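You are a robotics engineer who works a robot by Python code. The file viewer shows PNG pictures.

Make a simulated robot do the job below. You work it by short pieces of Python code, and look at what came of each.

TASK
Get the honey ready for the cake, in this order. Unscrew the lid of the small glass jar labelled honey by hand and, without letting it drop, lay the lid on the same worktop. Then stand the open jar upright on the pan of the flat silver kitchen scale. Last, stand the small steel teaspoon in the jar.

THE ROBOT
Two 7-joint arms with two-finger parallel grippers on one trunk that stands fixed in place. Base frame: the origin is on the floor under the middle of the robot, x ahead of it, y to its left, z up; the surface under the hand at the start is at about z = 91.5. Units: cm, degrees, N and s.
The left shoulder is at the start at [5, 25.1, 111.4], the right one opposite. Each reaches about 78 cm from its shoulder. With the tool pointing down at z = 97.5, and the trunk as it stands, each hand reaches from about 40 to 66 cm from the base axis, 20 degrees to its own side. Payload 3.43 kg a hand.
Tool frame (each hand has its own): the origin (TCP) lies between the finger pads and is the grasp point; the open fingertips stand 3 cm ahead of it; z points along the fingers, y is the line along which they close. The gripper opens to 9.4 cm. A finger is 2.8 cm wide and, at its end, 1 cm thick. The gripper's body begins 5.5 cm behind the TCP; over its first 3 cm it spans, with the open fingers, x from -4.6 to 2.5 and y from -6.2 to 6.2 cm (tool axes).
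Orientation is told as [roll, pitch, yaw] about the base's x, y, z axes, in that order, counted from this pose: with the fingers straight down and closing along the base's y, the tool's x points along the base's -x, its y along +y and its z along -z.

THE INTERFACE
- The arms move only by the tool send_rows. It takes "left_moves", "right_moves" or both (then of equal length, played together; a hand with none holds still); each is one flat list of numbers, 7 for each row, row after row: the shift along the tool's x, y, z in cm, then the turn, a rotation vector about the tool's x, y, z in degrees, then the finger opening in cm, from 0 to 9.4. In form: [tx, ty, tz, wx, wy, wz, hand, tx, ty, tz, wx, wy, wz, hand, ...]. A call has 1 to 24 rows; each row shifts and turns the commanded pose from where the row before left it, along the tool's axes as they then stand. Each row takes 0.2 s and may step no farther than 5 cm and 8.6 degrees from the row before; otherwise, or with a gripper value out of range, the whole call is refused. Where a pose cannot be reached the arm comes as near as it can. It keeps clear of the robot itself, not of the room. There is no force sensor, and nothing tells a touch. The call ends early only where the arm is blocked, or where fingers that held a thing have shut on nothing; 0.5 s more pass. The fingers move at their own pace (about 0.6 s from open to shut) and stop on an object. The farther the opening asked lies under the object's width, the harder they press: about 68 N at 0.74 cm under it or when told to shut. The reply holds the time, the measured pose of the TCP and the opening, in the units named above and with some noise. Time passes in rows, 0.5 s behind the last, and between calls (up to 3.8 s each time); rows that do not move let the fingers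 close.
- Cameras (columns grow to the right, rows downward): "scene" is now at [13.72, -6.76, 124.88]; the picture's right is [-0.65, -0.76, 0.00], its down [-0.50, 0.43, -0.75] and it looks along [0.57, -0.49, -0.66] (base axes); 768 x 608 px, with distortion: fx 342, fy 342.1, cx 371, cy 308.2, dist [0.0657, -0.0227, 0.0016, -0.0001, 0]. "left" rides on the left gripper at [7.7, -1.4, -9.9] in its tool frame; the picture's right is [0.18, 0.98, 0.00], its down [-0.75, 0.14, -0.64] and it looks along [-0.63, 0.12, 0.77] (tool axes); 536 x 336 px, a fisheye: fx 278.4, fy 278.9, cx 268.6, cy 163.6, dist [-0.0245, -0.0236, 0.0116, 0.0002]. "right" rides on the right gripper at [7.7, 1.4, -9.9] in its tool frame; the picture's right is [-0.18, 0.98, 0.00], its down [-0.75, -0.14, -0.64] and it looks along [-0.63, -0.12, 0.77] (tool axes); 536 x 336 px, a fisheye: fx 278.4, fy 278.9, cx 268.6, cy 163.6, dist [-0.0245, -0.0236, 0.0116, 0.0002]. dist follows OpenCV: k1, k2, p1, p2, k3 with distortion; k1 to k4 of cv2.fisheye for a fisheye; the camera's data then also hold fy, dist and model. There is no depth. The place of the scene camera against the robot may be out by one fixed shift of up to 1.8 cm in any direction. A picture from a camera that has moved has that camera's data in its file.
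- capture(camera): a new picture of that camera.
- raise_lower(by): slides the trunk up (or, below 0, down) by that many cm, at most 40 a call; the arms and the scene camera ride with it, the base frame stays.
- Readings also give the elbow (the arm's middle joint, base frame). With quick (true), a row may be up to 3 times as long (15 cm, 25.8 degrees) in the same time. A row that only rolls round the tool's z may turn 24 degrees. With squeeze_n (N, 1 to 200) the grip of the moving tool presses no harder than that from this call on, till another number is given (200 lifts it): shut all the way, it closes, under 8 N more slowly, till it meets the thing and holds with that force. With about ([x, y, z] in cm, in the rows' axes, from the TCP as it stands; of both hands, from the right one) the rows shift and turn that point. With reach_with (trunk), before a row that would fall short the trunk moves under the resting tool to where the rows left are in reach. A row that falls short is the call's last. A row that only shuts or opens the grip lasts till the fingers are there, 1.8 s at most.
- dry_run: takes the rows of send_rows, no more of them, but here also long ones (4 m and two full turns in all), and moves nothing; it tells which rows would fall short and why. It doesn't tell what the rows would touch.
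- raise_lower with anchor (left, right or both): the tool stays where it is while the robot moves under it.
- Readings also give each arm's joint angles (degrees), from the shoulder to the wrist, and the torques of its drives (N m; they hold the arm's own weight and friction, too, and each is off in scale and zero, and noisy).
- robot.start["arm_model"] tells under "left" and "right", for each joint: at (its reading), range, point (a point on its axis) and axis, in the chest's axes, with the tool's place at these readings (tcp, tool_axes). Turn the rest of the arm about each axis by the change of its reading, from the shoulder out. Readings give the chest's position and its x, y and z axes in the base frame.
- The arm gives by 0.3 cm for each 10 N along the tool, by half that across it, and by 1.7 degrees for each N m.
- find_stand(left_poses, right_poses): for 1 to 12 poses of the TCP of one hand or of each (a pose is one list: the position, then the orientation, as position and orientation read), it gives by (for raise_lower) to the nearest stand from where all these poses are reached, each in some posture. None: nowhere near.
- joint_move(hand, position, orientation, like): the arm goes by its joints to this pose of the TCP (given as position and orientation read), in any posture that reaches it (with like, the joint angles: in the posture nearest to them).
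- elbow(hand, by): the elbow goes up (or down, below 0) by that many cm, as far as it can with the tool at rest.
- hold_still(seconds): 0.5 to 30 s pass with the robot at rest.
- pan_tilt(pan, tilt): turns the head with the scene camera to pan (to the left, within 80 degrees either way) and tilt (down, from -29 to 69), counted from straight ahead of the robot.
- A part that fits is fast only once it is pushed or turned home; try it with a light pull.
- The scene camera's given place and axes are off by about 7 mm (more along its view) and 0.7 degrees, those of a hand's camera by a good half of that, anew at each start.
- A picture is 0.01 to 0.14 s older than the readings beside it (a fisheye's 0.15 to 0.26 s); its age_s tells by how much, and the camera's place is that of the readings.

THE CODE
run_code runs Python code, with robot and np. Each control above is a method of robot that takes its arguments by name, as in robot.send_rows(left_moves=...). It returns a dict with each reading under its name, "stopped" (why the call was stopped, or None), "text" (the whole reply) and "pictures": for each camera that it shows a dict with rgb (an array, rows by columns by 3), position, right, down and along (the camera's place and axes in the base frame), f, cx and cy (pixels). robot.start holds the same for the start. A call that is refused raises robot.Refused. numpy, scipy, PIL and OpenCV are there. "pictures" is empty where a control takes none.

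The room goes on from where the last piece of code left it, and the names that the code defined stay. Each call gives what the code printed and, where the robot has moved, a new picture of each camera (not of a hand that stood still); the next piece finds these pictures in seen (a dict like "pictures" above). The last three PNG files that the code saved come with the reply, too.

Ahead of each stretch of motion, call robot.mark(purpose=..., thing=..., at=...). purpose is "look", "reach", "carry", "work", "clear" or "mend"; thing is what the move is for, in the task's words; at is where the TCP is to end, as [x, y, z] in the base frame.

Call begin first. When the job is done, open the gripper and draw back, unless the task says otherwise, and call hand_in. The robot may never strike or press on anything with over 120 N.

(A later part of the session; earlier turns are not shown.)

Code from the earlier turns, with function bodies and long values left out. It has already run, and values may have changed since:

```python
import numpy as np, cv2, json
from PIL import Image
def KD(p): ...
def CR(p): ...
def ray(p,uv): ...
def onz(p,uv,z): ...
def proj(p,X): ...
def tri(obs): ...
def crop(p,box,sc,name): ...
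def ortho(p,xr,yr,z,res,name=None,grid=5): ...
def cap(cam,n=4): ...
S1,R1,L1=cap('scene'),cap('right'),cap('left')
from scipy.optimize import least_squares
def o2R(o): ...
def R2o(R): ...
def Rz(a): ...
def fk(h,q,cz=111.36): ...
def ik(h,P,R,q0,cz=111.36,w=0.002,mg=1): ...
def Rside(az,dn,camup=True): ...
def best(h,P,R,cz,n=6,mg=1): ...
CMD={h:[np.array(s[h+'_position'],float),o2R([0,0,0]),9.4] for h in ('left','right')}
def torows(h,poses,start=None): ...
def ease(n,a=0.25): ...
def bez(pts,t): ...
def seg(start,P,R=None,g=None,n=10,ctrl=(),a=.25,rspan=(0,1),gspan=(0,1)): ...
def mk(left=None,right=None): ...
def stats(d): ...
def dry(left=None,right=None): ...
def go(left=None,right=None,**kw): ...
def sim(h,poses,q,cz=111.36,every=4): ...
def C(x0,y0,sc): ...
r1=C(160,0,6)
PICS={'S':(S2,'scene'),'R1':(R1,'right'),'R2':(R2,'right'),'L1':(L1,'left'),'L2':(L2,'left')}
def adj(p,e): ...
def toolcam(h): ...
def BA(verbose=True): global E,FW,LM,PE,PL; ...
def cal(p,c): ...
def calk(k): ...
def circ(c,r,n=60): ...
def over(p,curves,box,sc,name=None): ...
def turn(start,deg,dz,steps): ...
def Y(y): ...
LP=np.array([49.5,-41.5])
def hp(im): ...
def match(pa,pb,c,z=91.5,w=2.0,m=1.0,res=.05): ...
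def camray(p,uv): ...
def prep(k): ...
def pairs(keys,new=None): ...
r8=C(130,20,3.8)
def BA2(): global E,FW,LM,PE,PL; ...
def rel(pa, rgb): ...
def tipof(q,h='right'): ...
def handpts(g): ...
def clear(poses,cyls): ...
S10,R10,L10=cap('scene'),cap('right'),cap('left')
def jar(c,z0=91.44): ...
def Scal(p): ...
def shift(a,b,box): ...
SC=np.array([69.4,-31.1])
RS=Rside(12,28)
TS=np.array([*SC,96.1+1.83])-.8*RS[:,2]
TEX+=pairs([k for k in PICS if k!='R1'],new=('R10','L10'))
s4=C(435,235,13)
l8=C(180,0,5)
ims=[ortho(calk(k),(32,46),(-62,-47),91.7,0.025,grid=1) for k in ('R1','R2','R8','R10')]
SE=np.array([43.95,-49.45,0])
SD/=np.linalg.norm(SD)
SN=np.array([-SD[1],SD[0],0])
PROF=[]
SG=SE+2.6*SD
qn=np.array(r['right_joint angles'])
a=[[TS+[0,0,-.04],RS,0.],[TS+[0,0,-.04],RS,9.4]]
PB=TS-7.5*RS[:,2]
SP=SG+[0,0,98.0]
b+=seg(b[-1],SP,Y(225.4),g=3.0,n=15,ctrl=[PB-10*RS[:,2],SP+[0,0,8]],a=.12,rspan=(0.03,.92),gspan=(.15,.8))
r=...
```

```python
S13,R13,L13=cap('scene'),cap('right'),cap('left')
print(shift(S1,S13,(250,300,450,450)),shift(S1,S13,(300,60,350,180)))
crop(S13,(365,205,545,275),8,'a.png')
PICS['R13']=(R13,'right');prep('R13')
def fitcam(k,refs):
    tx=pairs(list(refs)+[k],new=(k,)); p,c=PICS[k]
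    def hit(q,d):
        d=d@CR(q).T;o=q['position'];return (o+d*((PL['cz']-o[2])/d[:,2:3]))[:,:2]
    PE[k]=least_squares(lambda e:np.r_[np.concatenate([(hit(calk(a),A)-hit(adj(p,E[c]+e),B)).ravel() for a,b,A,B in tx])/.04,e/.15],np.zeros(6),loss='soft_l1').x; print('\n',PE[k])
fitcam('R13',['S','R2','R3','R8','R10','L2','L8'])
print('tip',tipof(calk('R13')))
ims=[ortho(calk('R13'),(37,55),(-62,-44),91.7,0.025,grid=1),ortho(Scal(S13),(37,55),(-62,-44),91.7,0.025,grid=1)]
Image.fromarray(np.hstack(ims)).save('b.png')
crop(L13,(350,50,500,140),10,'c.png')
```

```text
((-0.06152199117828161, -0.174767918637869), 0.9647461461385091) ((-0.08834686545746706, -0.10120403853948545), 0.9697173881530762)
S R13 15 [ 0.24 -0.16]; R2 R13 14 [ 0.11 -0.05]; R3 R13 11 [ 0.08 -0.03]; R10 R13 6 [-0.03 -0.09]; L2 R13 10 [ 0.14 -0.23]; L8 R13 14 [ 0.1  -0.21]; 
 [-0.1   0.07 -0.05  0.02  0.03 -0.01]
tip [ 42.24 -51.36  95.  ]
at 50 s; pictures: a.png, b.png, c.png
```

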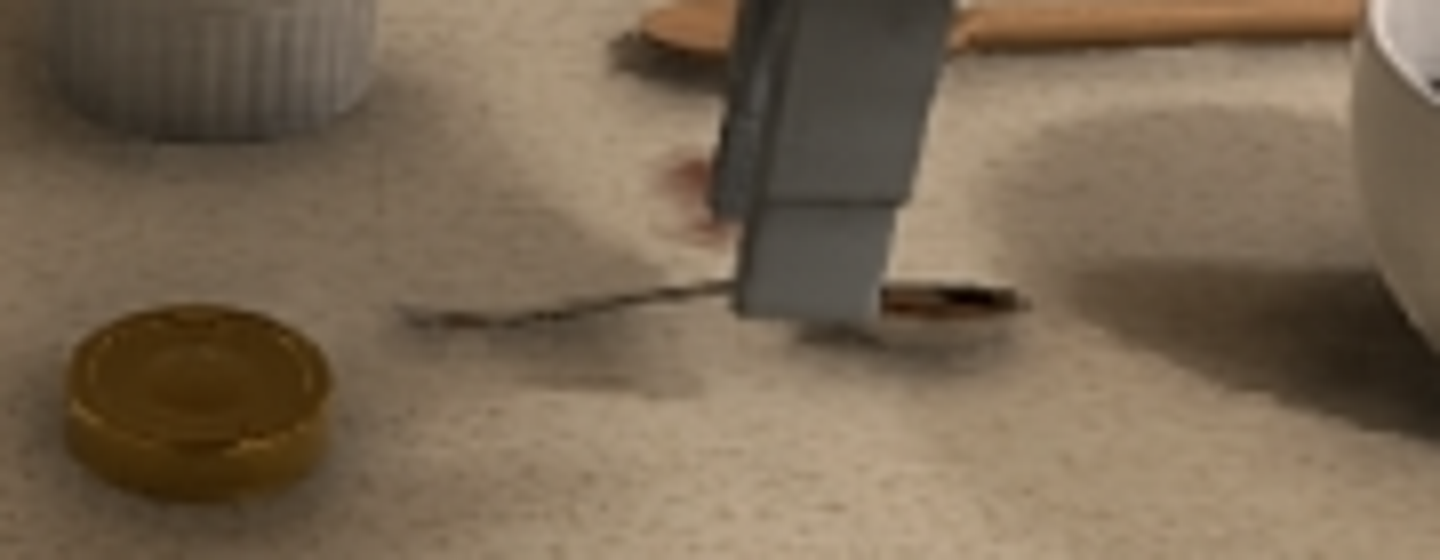

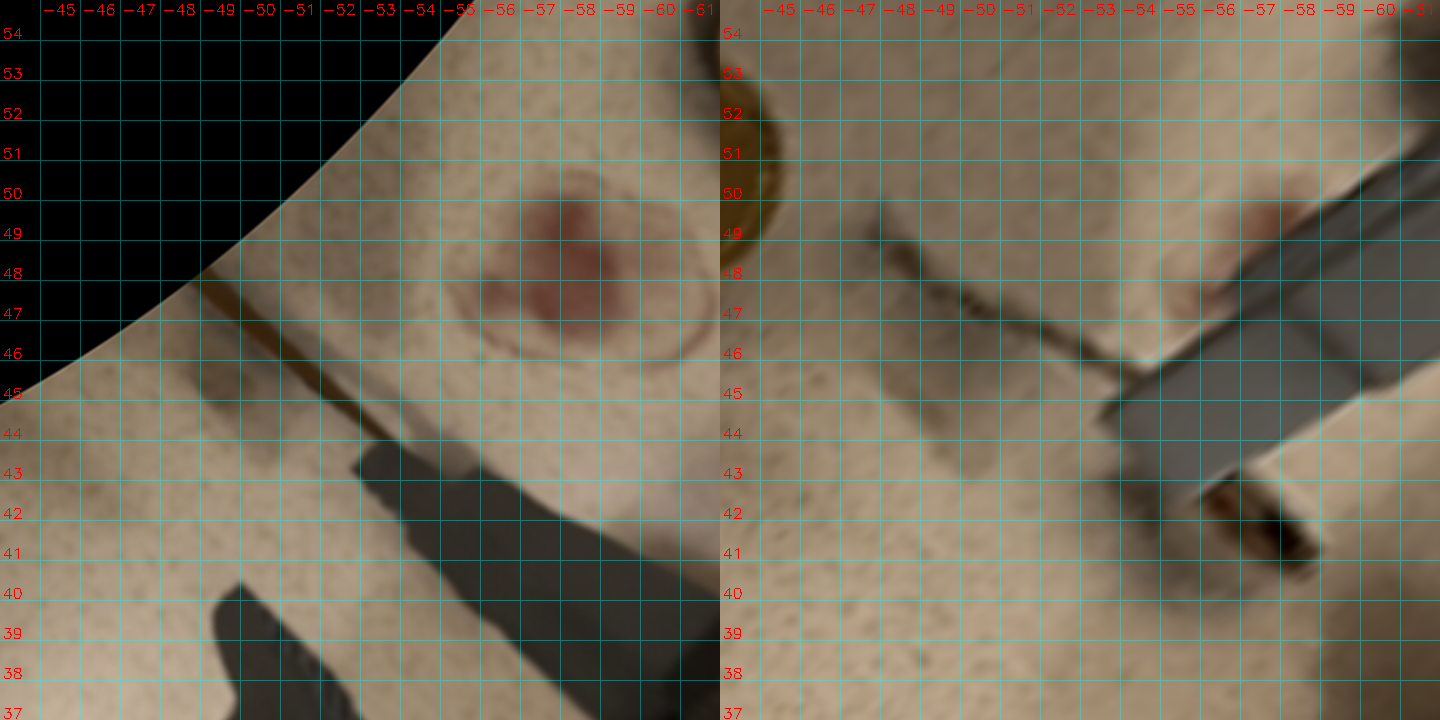

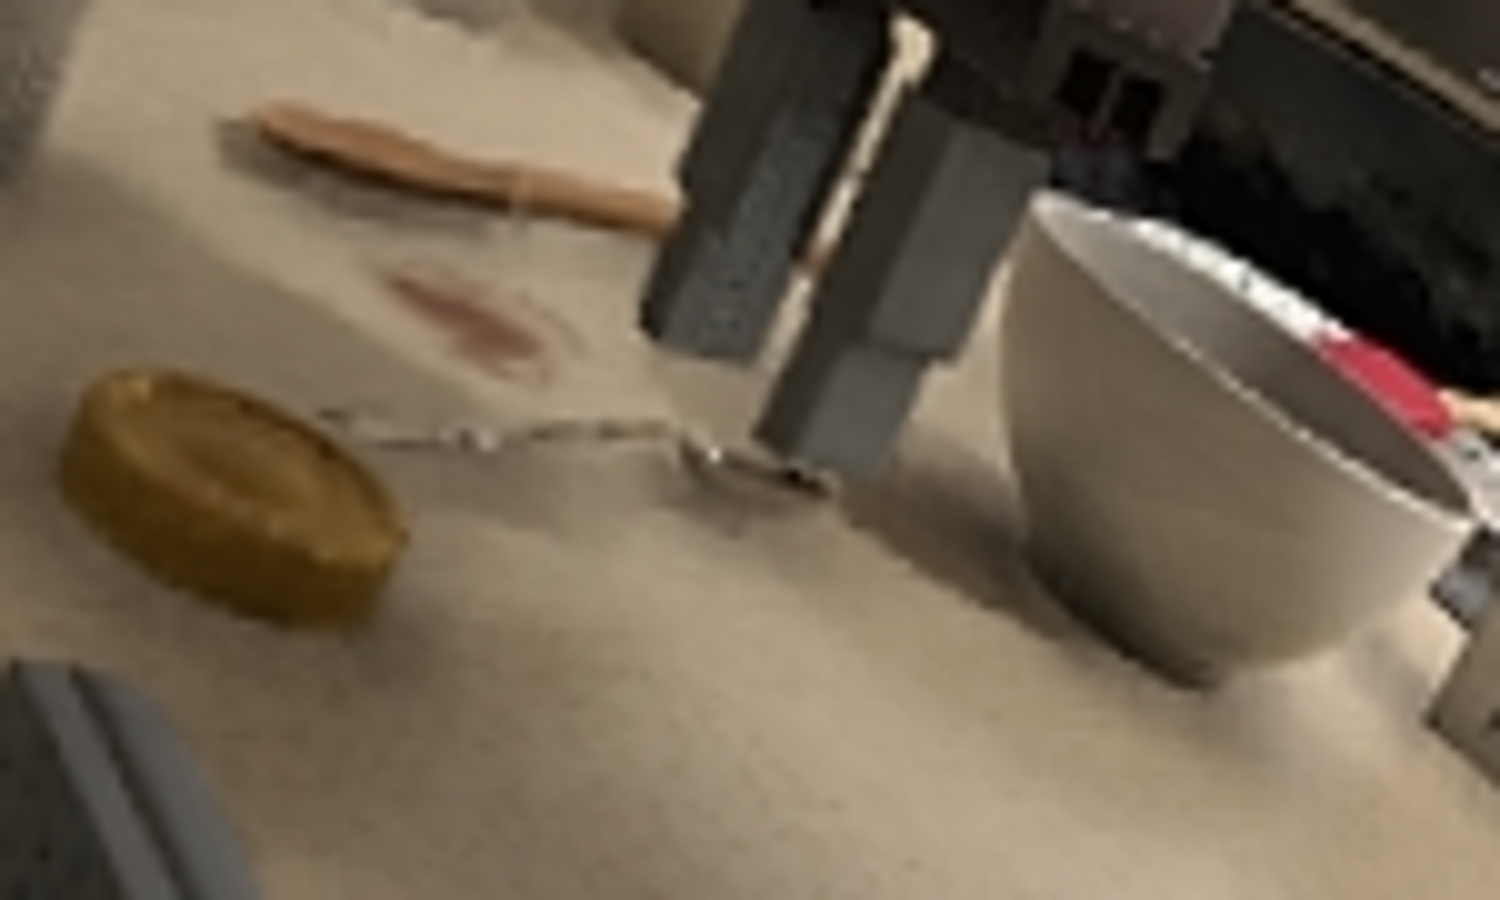

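```python
s13=C(365,205,8)
e_=onz(Scal(S13),s13(397,313),91.63); t_=onz(Scal(S13),s13(1028,302),92.36); print(e_,t_,np.linalg.norm(t_-e_),np.degrees(np.arctan2(*(t_-e_)[1::-1])))
az=-133.0; SD=np.array([np.cos(np.radians(az)),np.sin(np.radians(az)),0]);SN=np.array([-SD[1],SD[0],0])
on=np.array([48.0,-49.07,0]); SE=on+SD*((e_-on)@SD); SG=SE+2.6*SD; print(SE,SG)
SGz=SG+[-.05,0,94.52]
b=seg(CMD['right'],SGz+[0,0,.35],Y(360+az),g=2.6,n=9,ctrl=[SG+[0,0,98.5],SG+[0,0,98]],a=.35)+[[SGz+[0,0,.1],Y(360+az),2.6],[SGz,Y(360+az),2.6]]
clear(b,[(LP,2.9,92.8)])
robot.mark(purpose='reach',thing='small steel teaspoon',at=SGz.tolist())
r=go(right=b)
S14,R14=cap('scene',3),cap('right',3)
PICS['R14']=(R14,'right');prep('R14');fitcam('R14',['S','R2','R3','R8','R10','L2','L8','R13']);print('tip',tipof(calk('R14')))
crop(S14,(365,205,545,275),8,'a.png');crop(R14,(190,20,370,220),5,'b.png')
```

```text
[ 49.82 -47.91  91.63] [ 40.15 -57.75  92.36] 13.818314110961541 -134.51228064821908
[ 49.43 -47.54   0.  ] [ 47.65 -49.44   0.  ]
clearances [(np.float64(2.94), 6)] lowest z 91.52
STOPPED: None
time_s: 52.0
left_position: [49.02, -8.13, 101.18]
left_orientation: [-5.4, 86.9, 119.4]
left_grip_width: 9.39
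left_joint angles: [42.4, 14.1, -53.0, 105.3, -152.8, 30.7, 16.6]
left_joint torques: [9.93, -2.7, 4.03, 4.72, -0.22, -1.07, 0.07]
left_elbow: [25.61, 30.53, 90.85]
right_position: [47.63, -49.4, 94.52]
right_orientation: [0.3, 0.2, -133.0]
right_grip_width: 2.68
right_joint angles: [-44.5, 135.0, 9.8, 74.7, -43.6, 62.9, -51.6]
right_joint torques: [10.68, 5.62, 3.18, -3.28, 0.04, -0.14, 0.07]
right_elbow: [21.35, -45.82, 124.92]
right joints allow a turn about the tool's z of: [230.0, -130.0]
trunk travel left (down, up): [-32.9, 10.3]
chest position: [0.03, -0.05, 111.49]
chest axes: [[1.0, 0.0, -0.0001], [0.0, 1.0, 0.0001], [0.0001, -0.0001, 1.0]]
head pan, tilt: [-40.6, 41.2]
left cmd [ 49.  -8. 101.] err [ 0.02 -0.13  0.18] [ 0.24 -0.19 -0.21]
right cmd [ 47.6  -49.44  94.52] err [0.03 0.04 0.  ] [-0.06 -0.36 -0.  ]
S R14 13 [ 0.21 -0.15]; R2 R14 19 [0.02 0.13]; R3 R14 18 [0.01 0.12]; R10 R14 10 [-0.02 -0.15]; L2 R14 9 [ 0.13 -0.18]; L8 R14 12 [ 0.1  -0.17]; R13 R14 12 [0.01 0.1 ]; 
 [ 0.05  0.05 -0.15 -0.07 -0.06  0.02]
tip [ 47.69 -49.32  91.76]
at 52 s; pictures: scene, right, a.png, b.png
```

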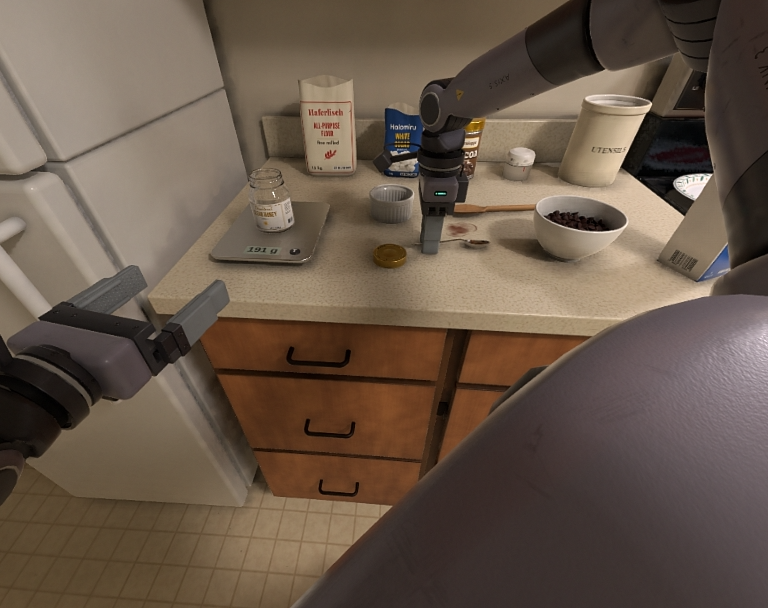

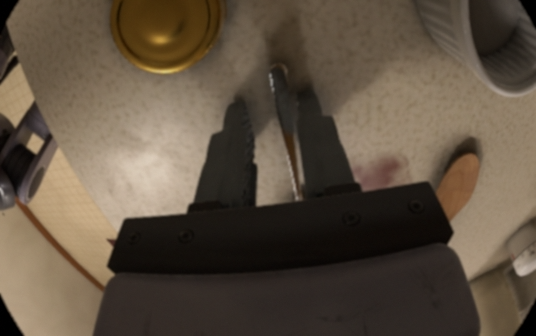

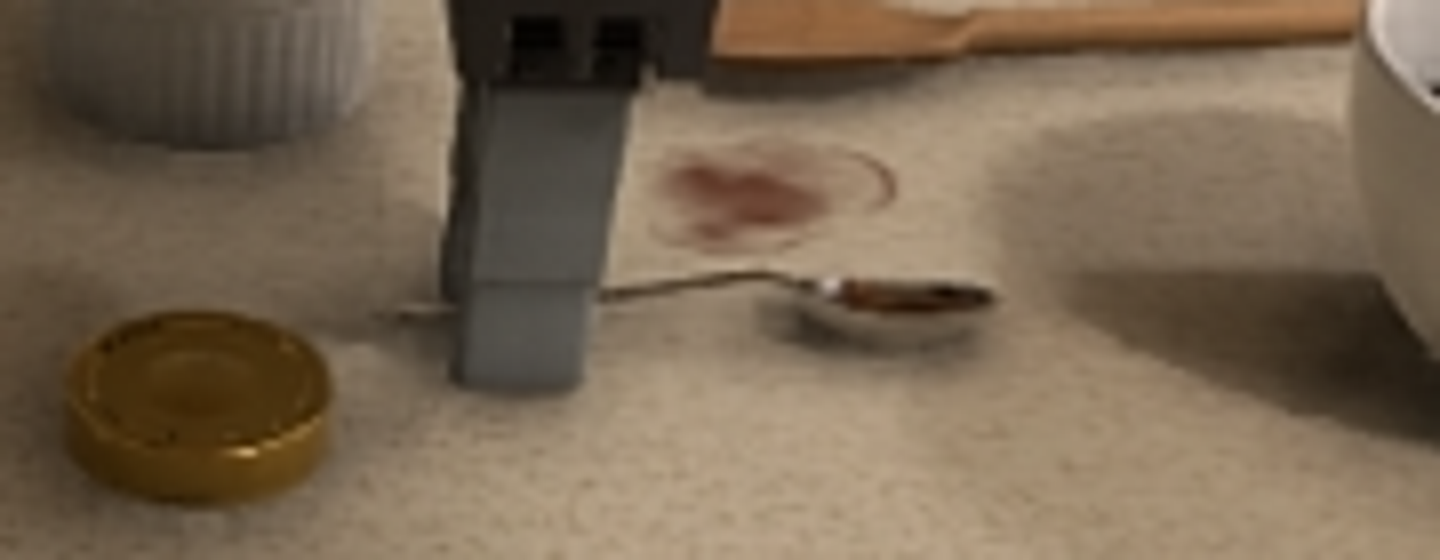

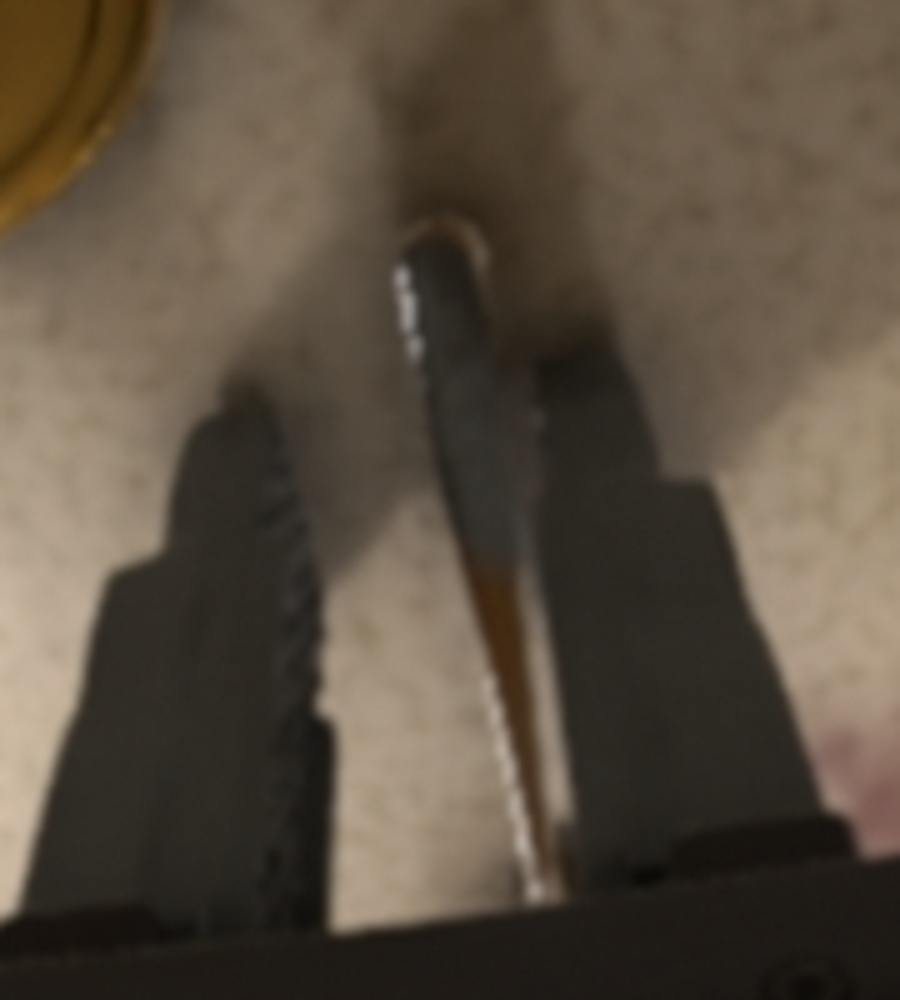

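```python
TC=adj(toolcam('right'),E['right']); r14=C(190,20,5)
e1=onz(TC,r14(440,215),3.1);e2=onz(TC,r14(495,570),2.8);e3=onz(TC,r14(535,860),2.0);print(e1,e2,e3, 'width',onz(TC,r14(400,290),3.15)-onz(TC,r14(488,275),3.15))
Rg=CMD['right'][1]
SGz=CMD['right'][0]+Rg@np.array([e1[0]-2.85,(e1[1]+e2[1])/2,0.22]); print(SGz)
b=seg(CMD['right'],SGz,g=2.0,n=3,a=.3)+[[SGz,Rg,2.0],[SGz,Rg,0.]]
robot.mark(purpose='reach',thing='small steel teaspoon',at=SGz.tolist())
r=go(right=b,squeeze_n=35)
S15,R15=cap('scene',3),cap('right',3)
PICS['R15']=(R15,'right');prep('R15');fitcam('R15',['S','R2','R3','R8','R10','L2','L8','R13']);print('tip',tipof(calk('R15')))
crop(S15,(365,205,545,275),8,'a.png');crop(R15,(190,20,370,220),5,'b.png')
```

```text
[3.13 0.73 3.1 ] [-1.11  0.66  2.8 ] [-5.11  0.6   2.  ] width [-0.01 -0.93  0.  ]
[ 48.31 -49.71  94.3 ]
STOPPED: None
time_s: 54.0
left_position: [48.98, -8.08, 101.21]
left_orientation: [-5.6, 87.0, 119.3]
left_grip_width: 9.39
left_joint angles: [42.4, 14.1, -53.0, 105.3, -152.8, 30.6, 16.6]
left_joint torques: [10.23, -2.66, 3.92, 4.48, -0.18, -1.14, 0.1]
left_elbow: [25.61, 30.53, 90.85]
right_position: [48.21, -49.67, 94.43]
right_orientation: [0.1, -0.1, -133.1]
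right_grip_width: 0.75
right_joint angles: [-46.6, 135.6, 10.9, 72.0, -42.8, 63.8, -52.5]
right_joint torques: [9.32, 4.56, 1.51, -2.7, -0.15, -0.31, 0.04]
right_elbow: [22.09, -45.7, 124.74]
right joints allow a turn about the tool's z of: [230.0, -130.0]
trunk travel left (down, up): [-32.9, 10.3]
chest position: [-0.01, 0.0, 111.49]
chest axes: [[1.0, 0.0, 0.0005], [0.0, 1.0, -0.0007], [-0.0005, 0.0007, 1.0]]
head pan, tilt: [-40.6, 41.2]
left cmd [ 49.  -8. 101.] err [-0.02 -0.08  0.21] [ 0.16 -0.25 -0.11]
right cmd [ 48.31 -49.71  94.3 ] err [-0.1   0.04  0.13] [-0.14 -0.   -0.1 ]
S R15 14 [ 0.12 -0.08]; R2 R15 21 [0.06 0.05]; R3 R15 19 [0.05 0.03]; R10 R15 11 [-0.11 -0.09]; L2 R15 10 [ 0.03 -0.14]; L8 R15 10 [-0.   -0.12]; R13 R15 14 [-0.06  0.1 ]; 
 [ 0.02  0.    0.   -0.03 -0.02  0.08]
tip [ 48.33 -49.53  91.56]
at 54 s; pictures: scene, right, a.png, b.png
```

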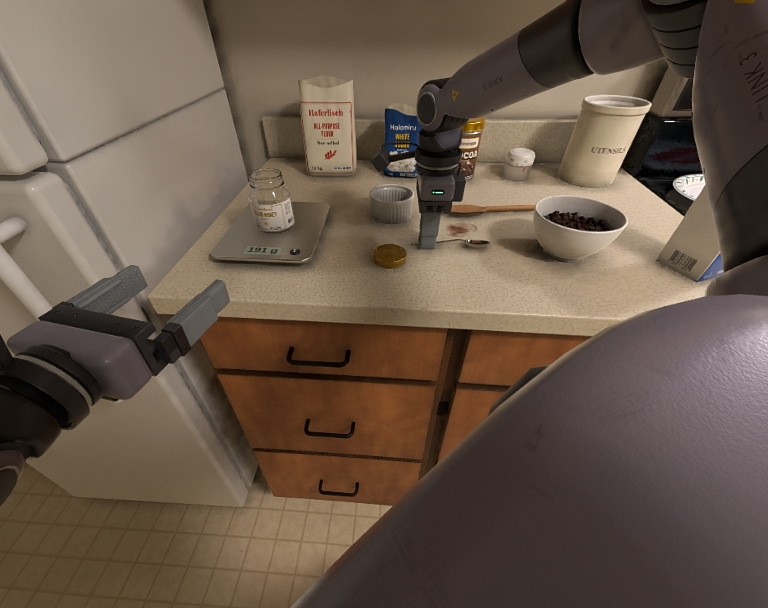

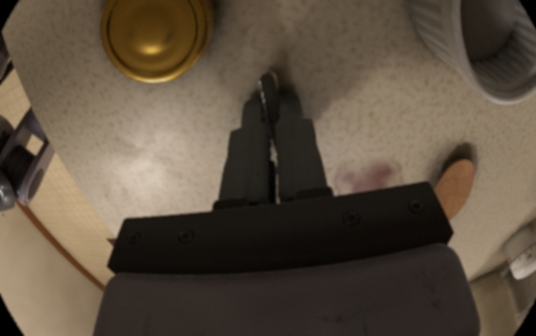

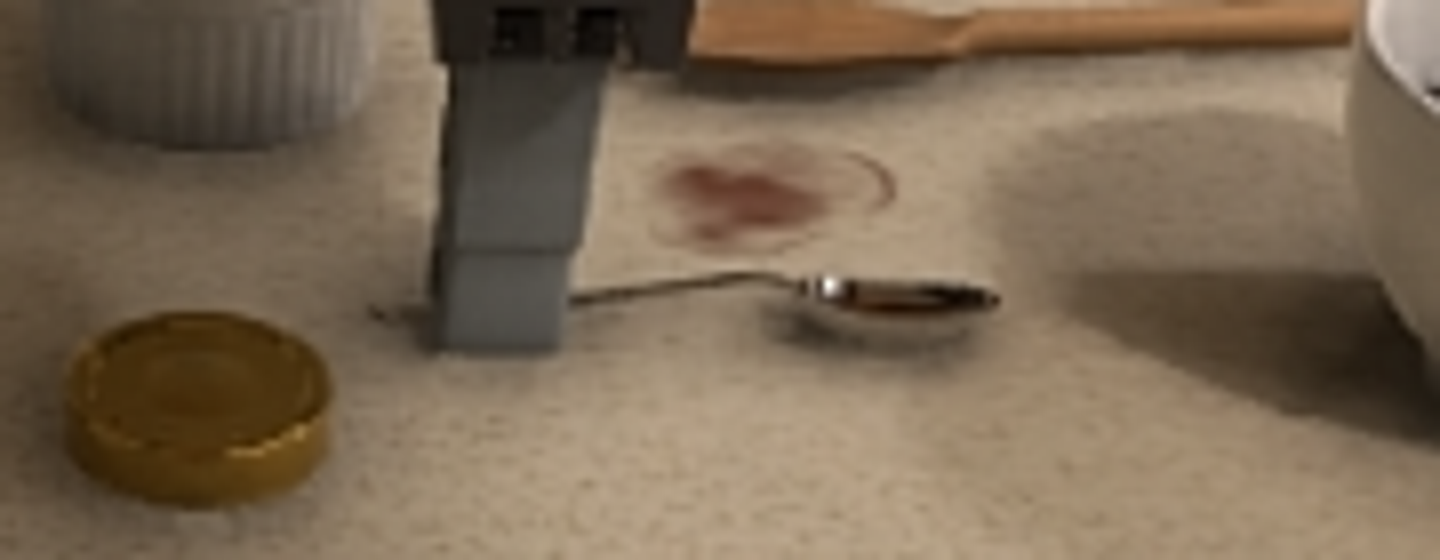

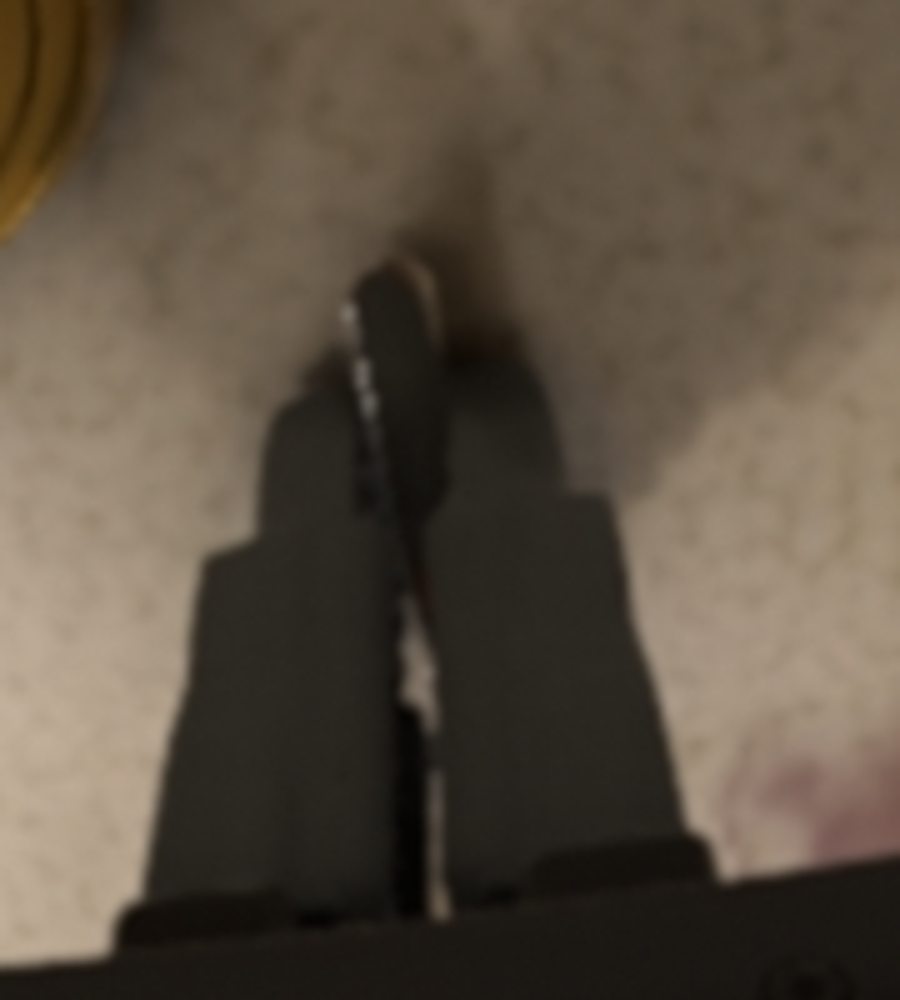

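```python
P1=SGz+[0,0,4.0]
robot.mark(purpose='carry',thing='small steel teaspoon',at=P1.tolist())
r=go(right=seg(CMD['right'],P1,n=5,a=.45))
S16,R16,L16=cap('scene',3),cap('right',3),cap('left',3)
SPO=np.array([[2.85-s_,0,3.0-h_-.02] for s_,h_ in PROF])
def spoon(P,R): return SPO@R.T+P
over(Scal(S16),[spoon(*CMD['right'][:2])],(365,185,545,255),8,'a.png')
Image.fromarray(np.hstack([over(p,[],(220,50,320,210),5) for p in (R15,R16)])).save('b.png')
Image.fromarray(np.hstack([over(Scal(S16),jar(SC,93.3),(235,160,310,240),9),over(dict(calk('L10'),rgb=L16['rgb']),jar(SC,93.3),(195,0,275,80),9)])).save('c.png')
print(shift(S1,S16,(250,300,450,450)),shift(S1,S16,(300,60,350,180)))
```

```text
STOPPED: None
time_s: 55.3
left_position: [49.02, -8.13, 101.19]
left_orientation: [-5.6, 86.9, 119.3]
left_grip_width: 9.39
left_joint angles: [42.4, 14.1, -53.0, 105.3, -152.8, 30.7, 16.6]
left_joint torques: [9.5, -2.58, 3.67, 4.32, -0.22, -1.01, 0.1]
left_elbow: [25.61, 30.53, 90.85]
right_position: [48.25, -49.78, 98.22]
right_orientation: [0.1, 0.0, -133.1]
right_grip_width: 0.75
right_joint angles: [-42.3, 136.3, 10.7, 70.8, -42.3, 68.8, -53.1]
right_joint torques: [10.83, 6.89, 3.22, -3.89, 0.12, 0.0, 0.02]
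right_elbow: [21.09, -45.27, 126.04]
right joints allow a turn about the tool's z of: [230.0, -130.0]
trunk travel left (down, up): [-32.9, 10.3]
chest position: [0.03, -0.05, 111.49]
chest axes: [[1.0, 0.0, 0.0], [0.0, 1.0, 0.0], [0.0, 0.0, 1.0]]
head pan, tilt: [-40.6, 41.2]
left cmd [ 49.  -8. 101.] err [ 0.02 -0.13  0.19] [ 0.24 -0.2  -0.11]
right cmd [ 48.31 -49.71  98.3 ] err [-0.06 -0.07 -0.08] [-0.07 -0.07 -0.1 ]
((-0.04886565282374988, 0.16888927359261174), 0.9560078141530355) ((-0.06247420601014397, 0.23145833885256195), 0.9747699467341105)
at 55 s; pictures: scene, right, a.png, b.png, c.png
```

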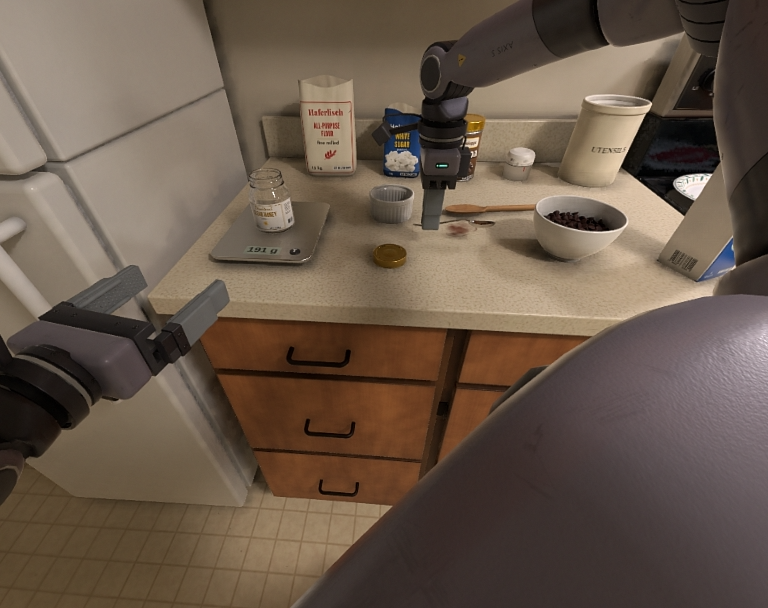

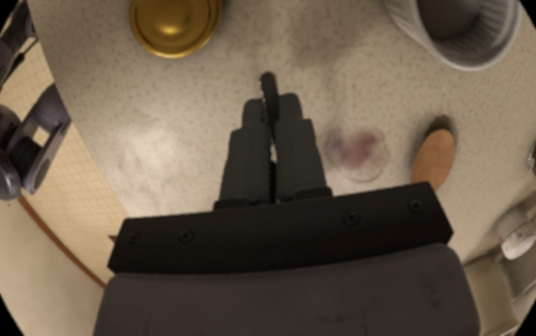

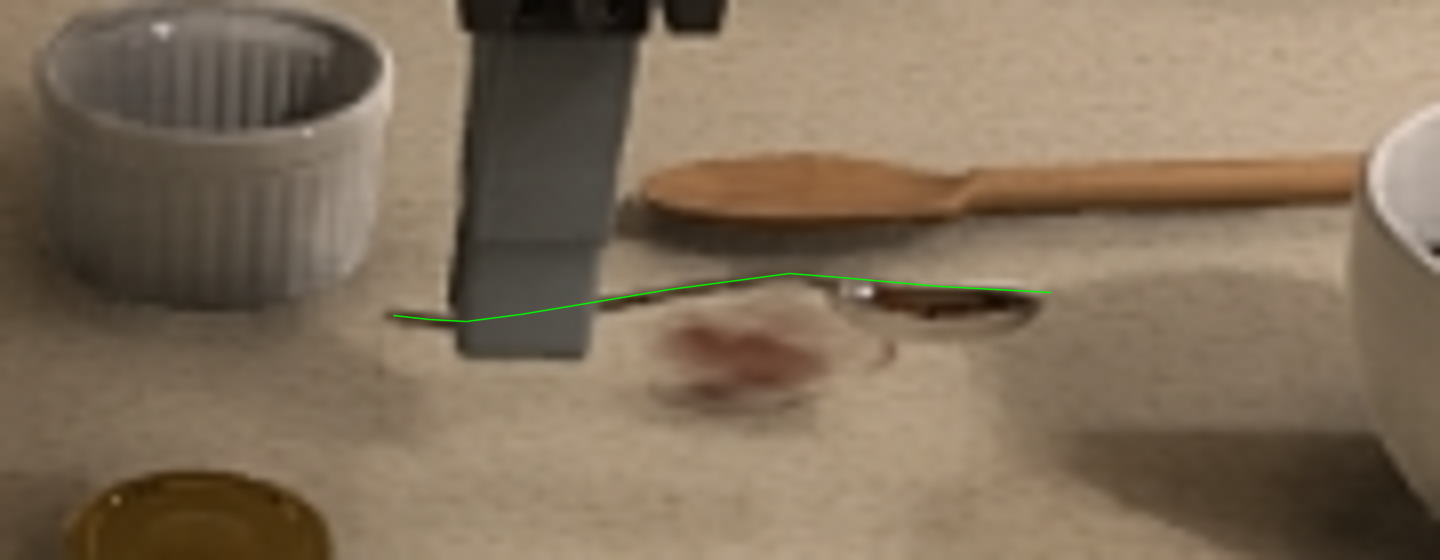

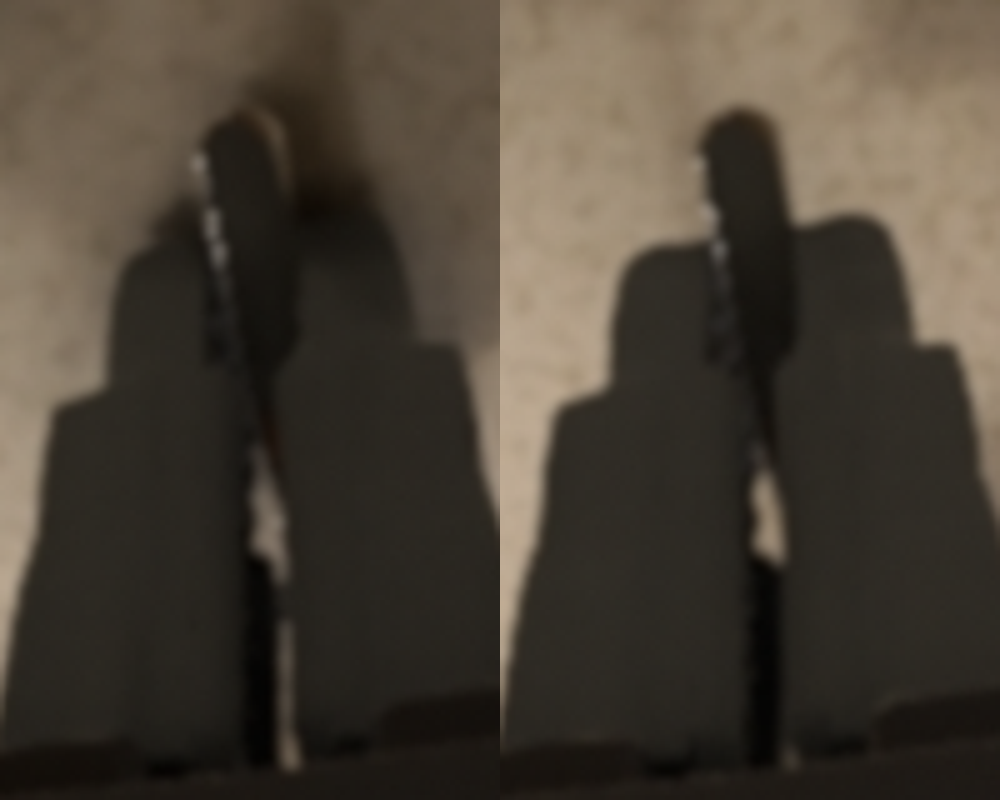

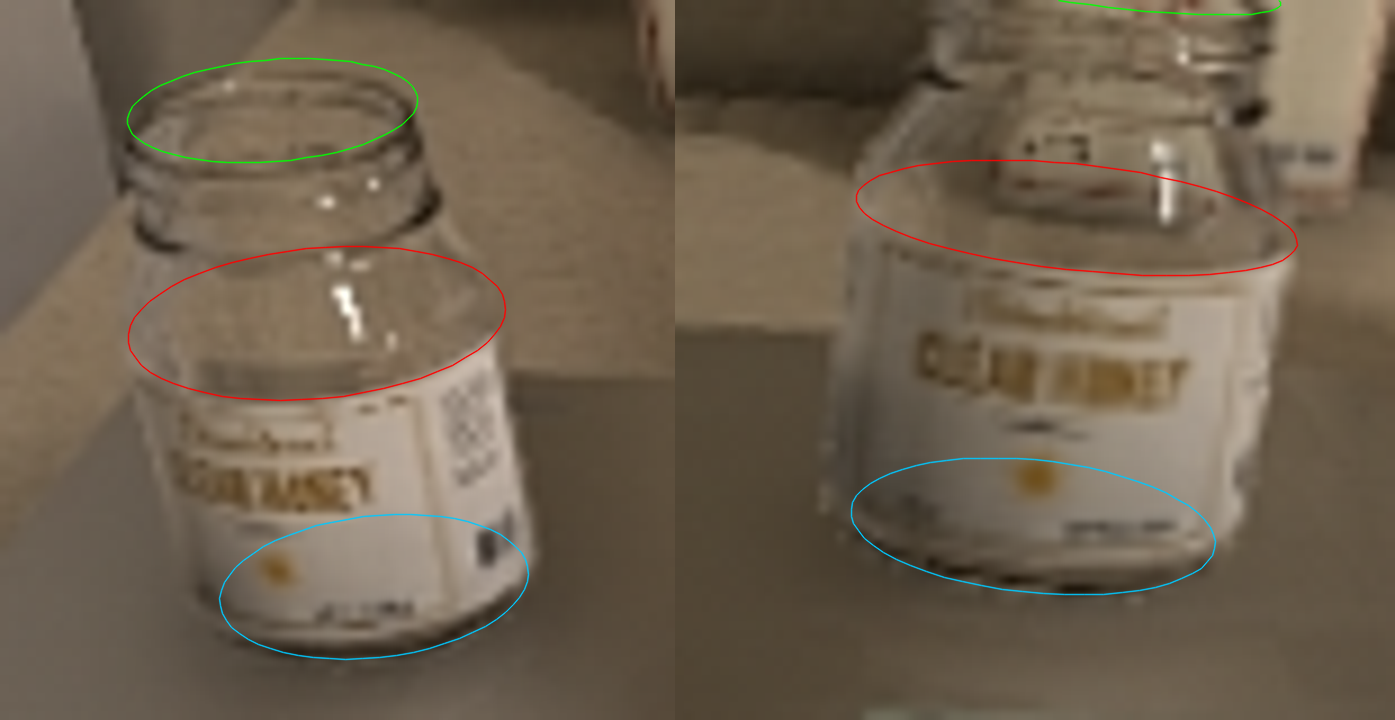

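```python
SC=np.array([69.38,-31.05])
TIP=np.array([-11.05,-0.1,2.25]); BOWL=np.array([-8.8,-0.1,2.3])
RI=Rside(16,2)
HV=np.array([*SC,0])-RI@BOWL; HV[2]=104.3-(RI@TIP)[2]; print(HV)
c=seg(CMD['right'],HV,RI,n=20,ctrl=[P1+[0,0,12],[55,-42,118.5],HV+[-2,-2,2.0]],rspan=(.05,.92),a=.3)
for p,R,g in c[1::2]: print(p,p+R@TIP,np.linalg.norm((p+R@TIP)[:2]-SC).round(1))
RF=Rside(16,10); FN=np.array([*SC,94.0])-.8*np.array([np.cos(np.radians(16)),np.sin(np.radians(16)),0])-RF@TIP
dry(right=c+seg(c[-1],FN,RF,n=4)); sim('right',c+seg(c[-1],FN,RF,n=4),np.array(r['right_joint angles']),every=3)
clear(seg(c[-1],FN,RF,g=3,n=4),[(SC,3.6,100.4),(SC,2.7,102.9)])
```

```text
[ 67.49 -31.7  115.42]
[ 48.32 -49.69  99.17] [ 40.71 -57.71  96.92] 39.1
[ 48.53 -49.46 101.77] [ 40.93 -57.19  98.66] 38.6
[ 49.46 -48.45 105.89] [ 42.19 -55.27 100.63] 36.4
[ 51.53 -46.31 110.17] [ 45.23 -51.79 102.6 ] 31.8
[ 54.45 -43.45 113.42] [ 49.67 -47.4  104.  ] 25.6
[ 57.93 -40.19 115.54] [ 55.12 -42.53 104.87] 18.3
[ 61.75 -36.76 116.53] [ 61.22 -37.52 105.29] 10.4
[ 65.03 -33.9  116.45] [ 66.53 -33.43 105.28] 3.7
[ 66.93 -32.22 115.83] [ 68.7  -31.61 104.7 ] 0.9
[ 67.49 -31.7  115.42] [ 69.26 -31.09 104.3 ] 0.1
right_moves 24 max step 3.4 max turn 7.57
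every row is in reach
2 [ 48.37 -49.63 100.26] [-41. 137.  11.  70. -42.  72. -54.] err 0.0 0.0 elbow [ 20.76 -45.19 126.79]
5 [ 49.46 -48.45 105.89] [-29. 131.  12.  74. -39.  66. -50.] err 0.0 0.0 elbow [ 16.27 -47.39 127.68]
8 [ 52.9  -44.95 111.94] [-22. 126.  15.  80. -36.  52. -42.] err 0.0 0.0 elbow [ 13.4  -48.87 127.31]
11 [ 57.93 -40.19 115.54] [-25. 125.  21.  87. -33.  28. -36.] err 0.0 0.0 elbow [ 13.96 -49.22 126.46]
14 [ 63.55 -35.18 116.6 ] [-41. 126.  34.  90. -31.  -3. -34.] err 0.0 0.0 elbow [ 18.23 -48.59 124.14]
17 [ 66.93 -32.22 115.83] [-53. 130.  43.  86. -33. -14. -31.] err 0.0 0.0 elbow [ 22.06 -46.9  122.47]
20 [ 67.64 -31.65 113.73] [-56. 132.  44.  84. -34. -14. -31.] err 0.0 0.0 elbow [ 23.06 -46.4  121.84]
23 [ 68.35 -31.45 105.27] [-65. 133.  44.  82. -36. -15. -29.] err 0.0 0.0 elbow [ 25.08 -45.77 119.07]
clearances [(np.float64(2.97), 3), (np.float64(0.47), 3)] lowest z 101.7
at 55 s; pictures: scene
```

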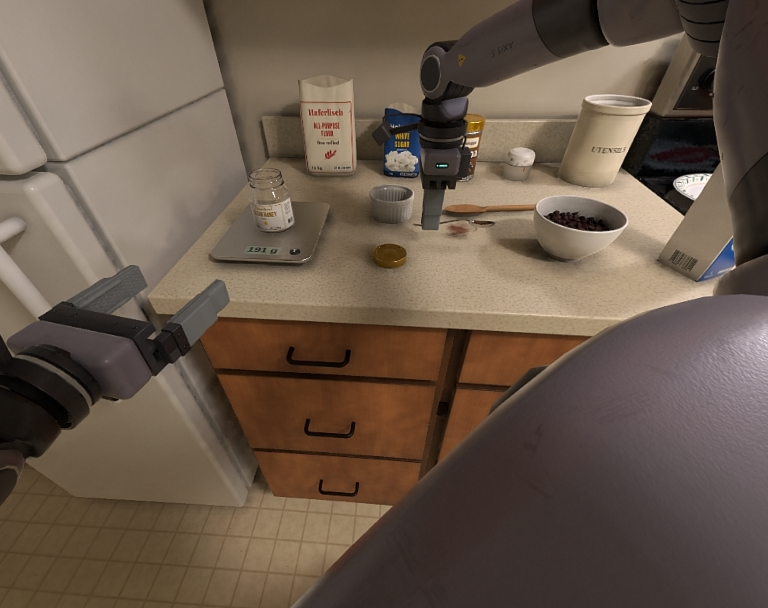

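```python
robot.mark(purpose='carry',thing='small steel teaspoon, to the jar',at=HV.tolist())
r=go(right=c)
S17,R17=cap('scene',3),cap('right',3)
P,R=CMD['right'][:2]
Image.fromarray(np.hstack([over(Scal(S17),cs_,(200,60,330,240),6) for cs_ in ([],[spoon(P,R),circ([*SC,102.8],2.6),np.array([[*SC,102.8],[*SC,108]])])])).save('a.png')
```

```text
STOPPED: None
time_s: 59.8
left_position: [49.01, -8.13, 101.18]
left_orientation: [-5.5, 86.9, 119.3]
left_grip_width: 9.39
left_joint angles: [42.4, 14.1, -53.0, 105.3, -152.7, 30.7, 16.6]
left_joint torques: [9.92, -2.19, 4.19, 4.54, -0.14, -1.08, 0.14]
left_elbow: [25.61, 30.53, 90.85]
right_position: [67.42, -31.74, 115.43]
right_orientation: [0.9, 88.2, -163.0]
right_grip_width: 0.75
right_joint angles: [-54.0, 131.7, 43.0, 84.5, -35.4, -14.4, -28.0]
right_joint torques: [12.39, 2.93, 5.24, -2.33, -0.05, -1.15, 0.03]
right_elbow: [22.71, -46.38, 122.35]
right joints allow a turn about the tool's z of: [250.0, -180.0]
trunk travel left (down, up): [-32.9, 10.3]
chest position: [0.03, -0.05, 111.46]
chest axes: [[1.0, 0.0, 0.0], [0.0, 1.0, 0.0], [0.0, 0.0, 1.0]]
head pan, tilt: [-40.6, 41.2]
left cmd [ 49.  -8. 101.] err [ 0.01 -0.13  0.18] [ 0.24 -0.19 -0.21]
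right cmd [ 67.49 -31.7  115.42] err [-0.07 -0.04  0.01] [ 0.03 -0.2   0.1 ]
at 60 s; pictures: scene, right, a.png
```

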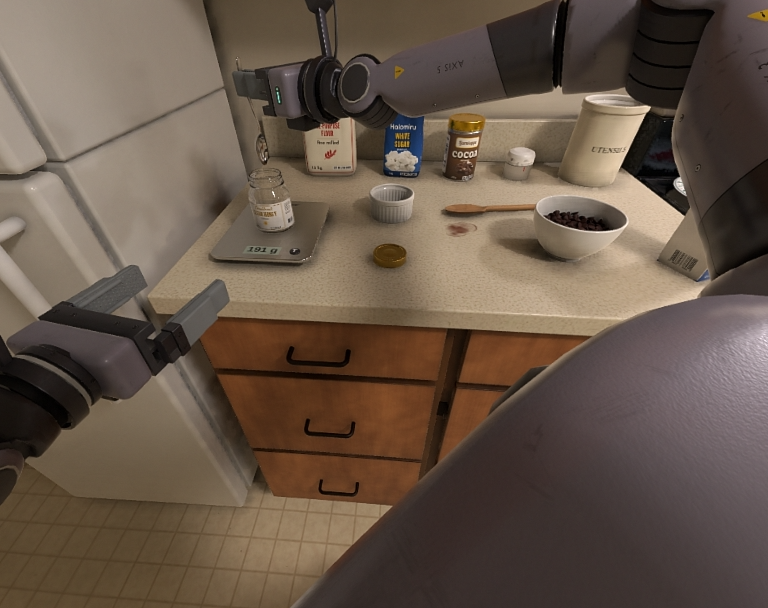

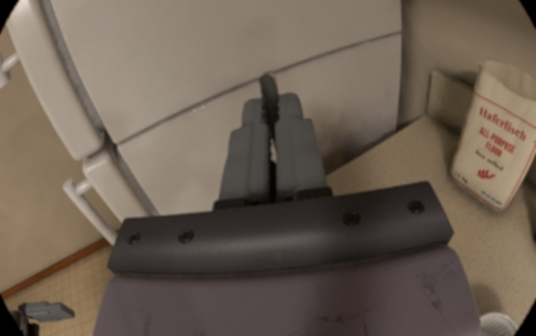

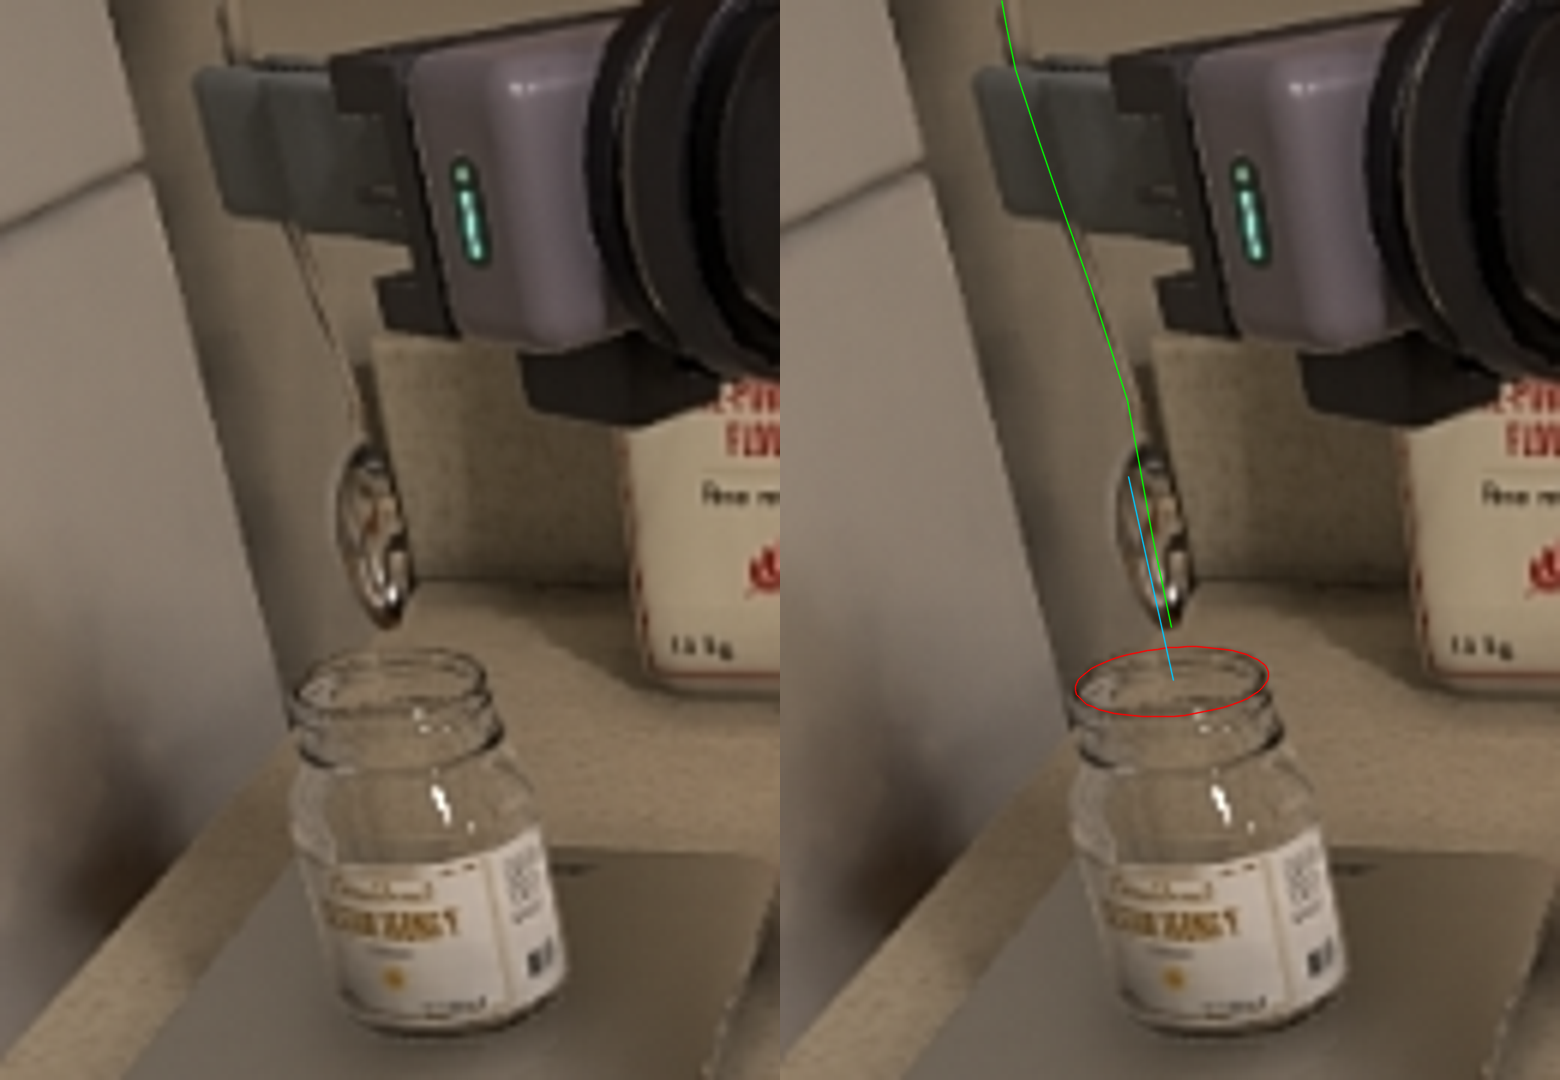

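```python
F1=FN+[0,0,.25]
d=seg(CMD['right'],F1+[0,0,.6],RF,n=11,ctrl=[HV-[0,0,5],HV-[0,0,6]],rspan=(.4,1),a=.35)+[[F1+[0,0,.25],RF,0.],[F1,RF,0.]]
for p,R,g in d: print(p+R@TIP-[*SC,0])
robot.mark(purpose='carry',thing='small steel teaspoon, into the jar',at=F1.tolist())
r=go(right=d)
S18,L18=cap('scene',2),cap('left',2)
Image.fromarray(np.hstack([over(S18,[],(215,125,325,265),6),over(L18,[],(170,0,310,140),6)])).save('a.png')
```

```text
[ -0.12  -0.04 104.13]
[ -0.12  -0.04 103.62]
[ -0.12  -0.04 102.77]
[ -0.12  -0.03 101.58]
[ -0.16  -0.05 100.25]
[-0.44 -0.12 98.89]
[-0.63 -0.18 97.55]
[-0.72 -0.21 96.36]
[-0.75 -0.22 95.52]
[-0.77 -0.22 95.02]
[-0.77 -0.22 94.85]
[-0.77 -0.22 94.5 ]
[-0.77 -0.22 94.25]
STOPPED: None
time_s: 62.6
left_position: [49.02, -8.13, 101.18]
left_orientation: [-5.4, 86.8, 119.3]
left_grip_width: 9.39
left_joint angles: [42.4, 14.1, -52.9, 105.3, -152.7, 30.7, 16.6]
left_joint torques: [10.06, -2.27, 3.69, 4.5, -0.18, -1.01, 0.11]
left_elbow: [25.61, 30.53, 90.85]
right_position: [68.31, -31.31, 105.5]
right_orientation: [0.8, 80.2, -163.1]
right_grip_width: 0.75
right_joint angles: [-64.0, 133.9, 42.7, 82.1, -38.3, -15.4, -26.4]
right_joint torques: [13.4, 1.83, 5.37, -2.51, -0.13, -1.11, 0.03]
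right_elbow: [25.21, -45.8, 119.52]
right joints allow a turn about the tool's z of: [210.0, -170.0]
trunk travel left (down, up): [-32.9, 10.3]
chest position: [0.03, -0.05, 111.46]
chest axes: [[1.0, 0.0, 0.0], [0.0, 1.0, 0.0], [0.0, 0.0, 1.0]]
head pan, tilt: [-40.6, 41.2]
left cmd [ 49.  -8. 101.] err [ 0.02 -0.13  0.18] [ 0.32 -0.14 -0.31]
right cmd [ 68.35 -31.45 105.52] err [-0.04  0.14 -0.02] [-0.08 -0.23  0.11]
at 63 s; pictures: scene, right, a.png
```

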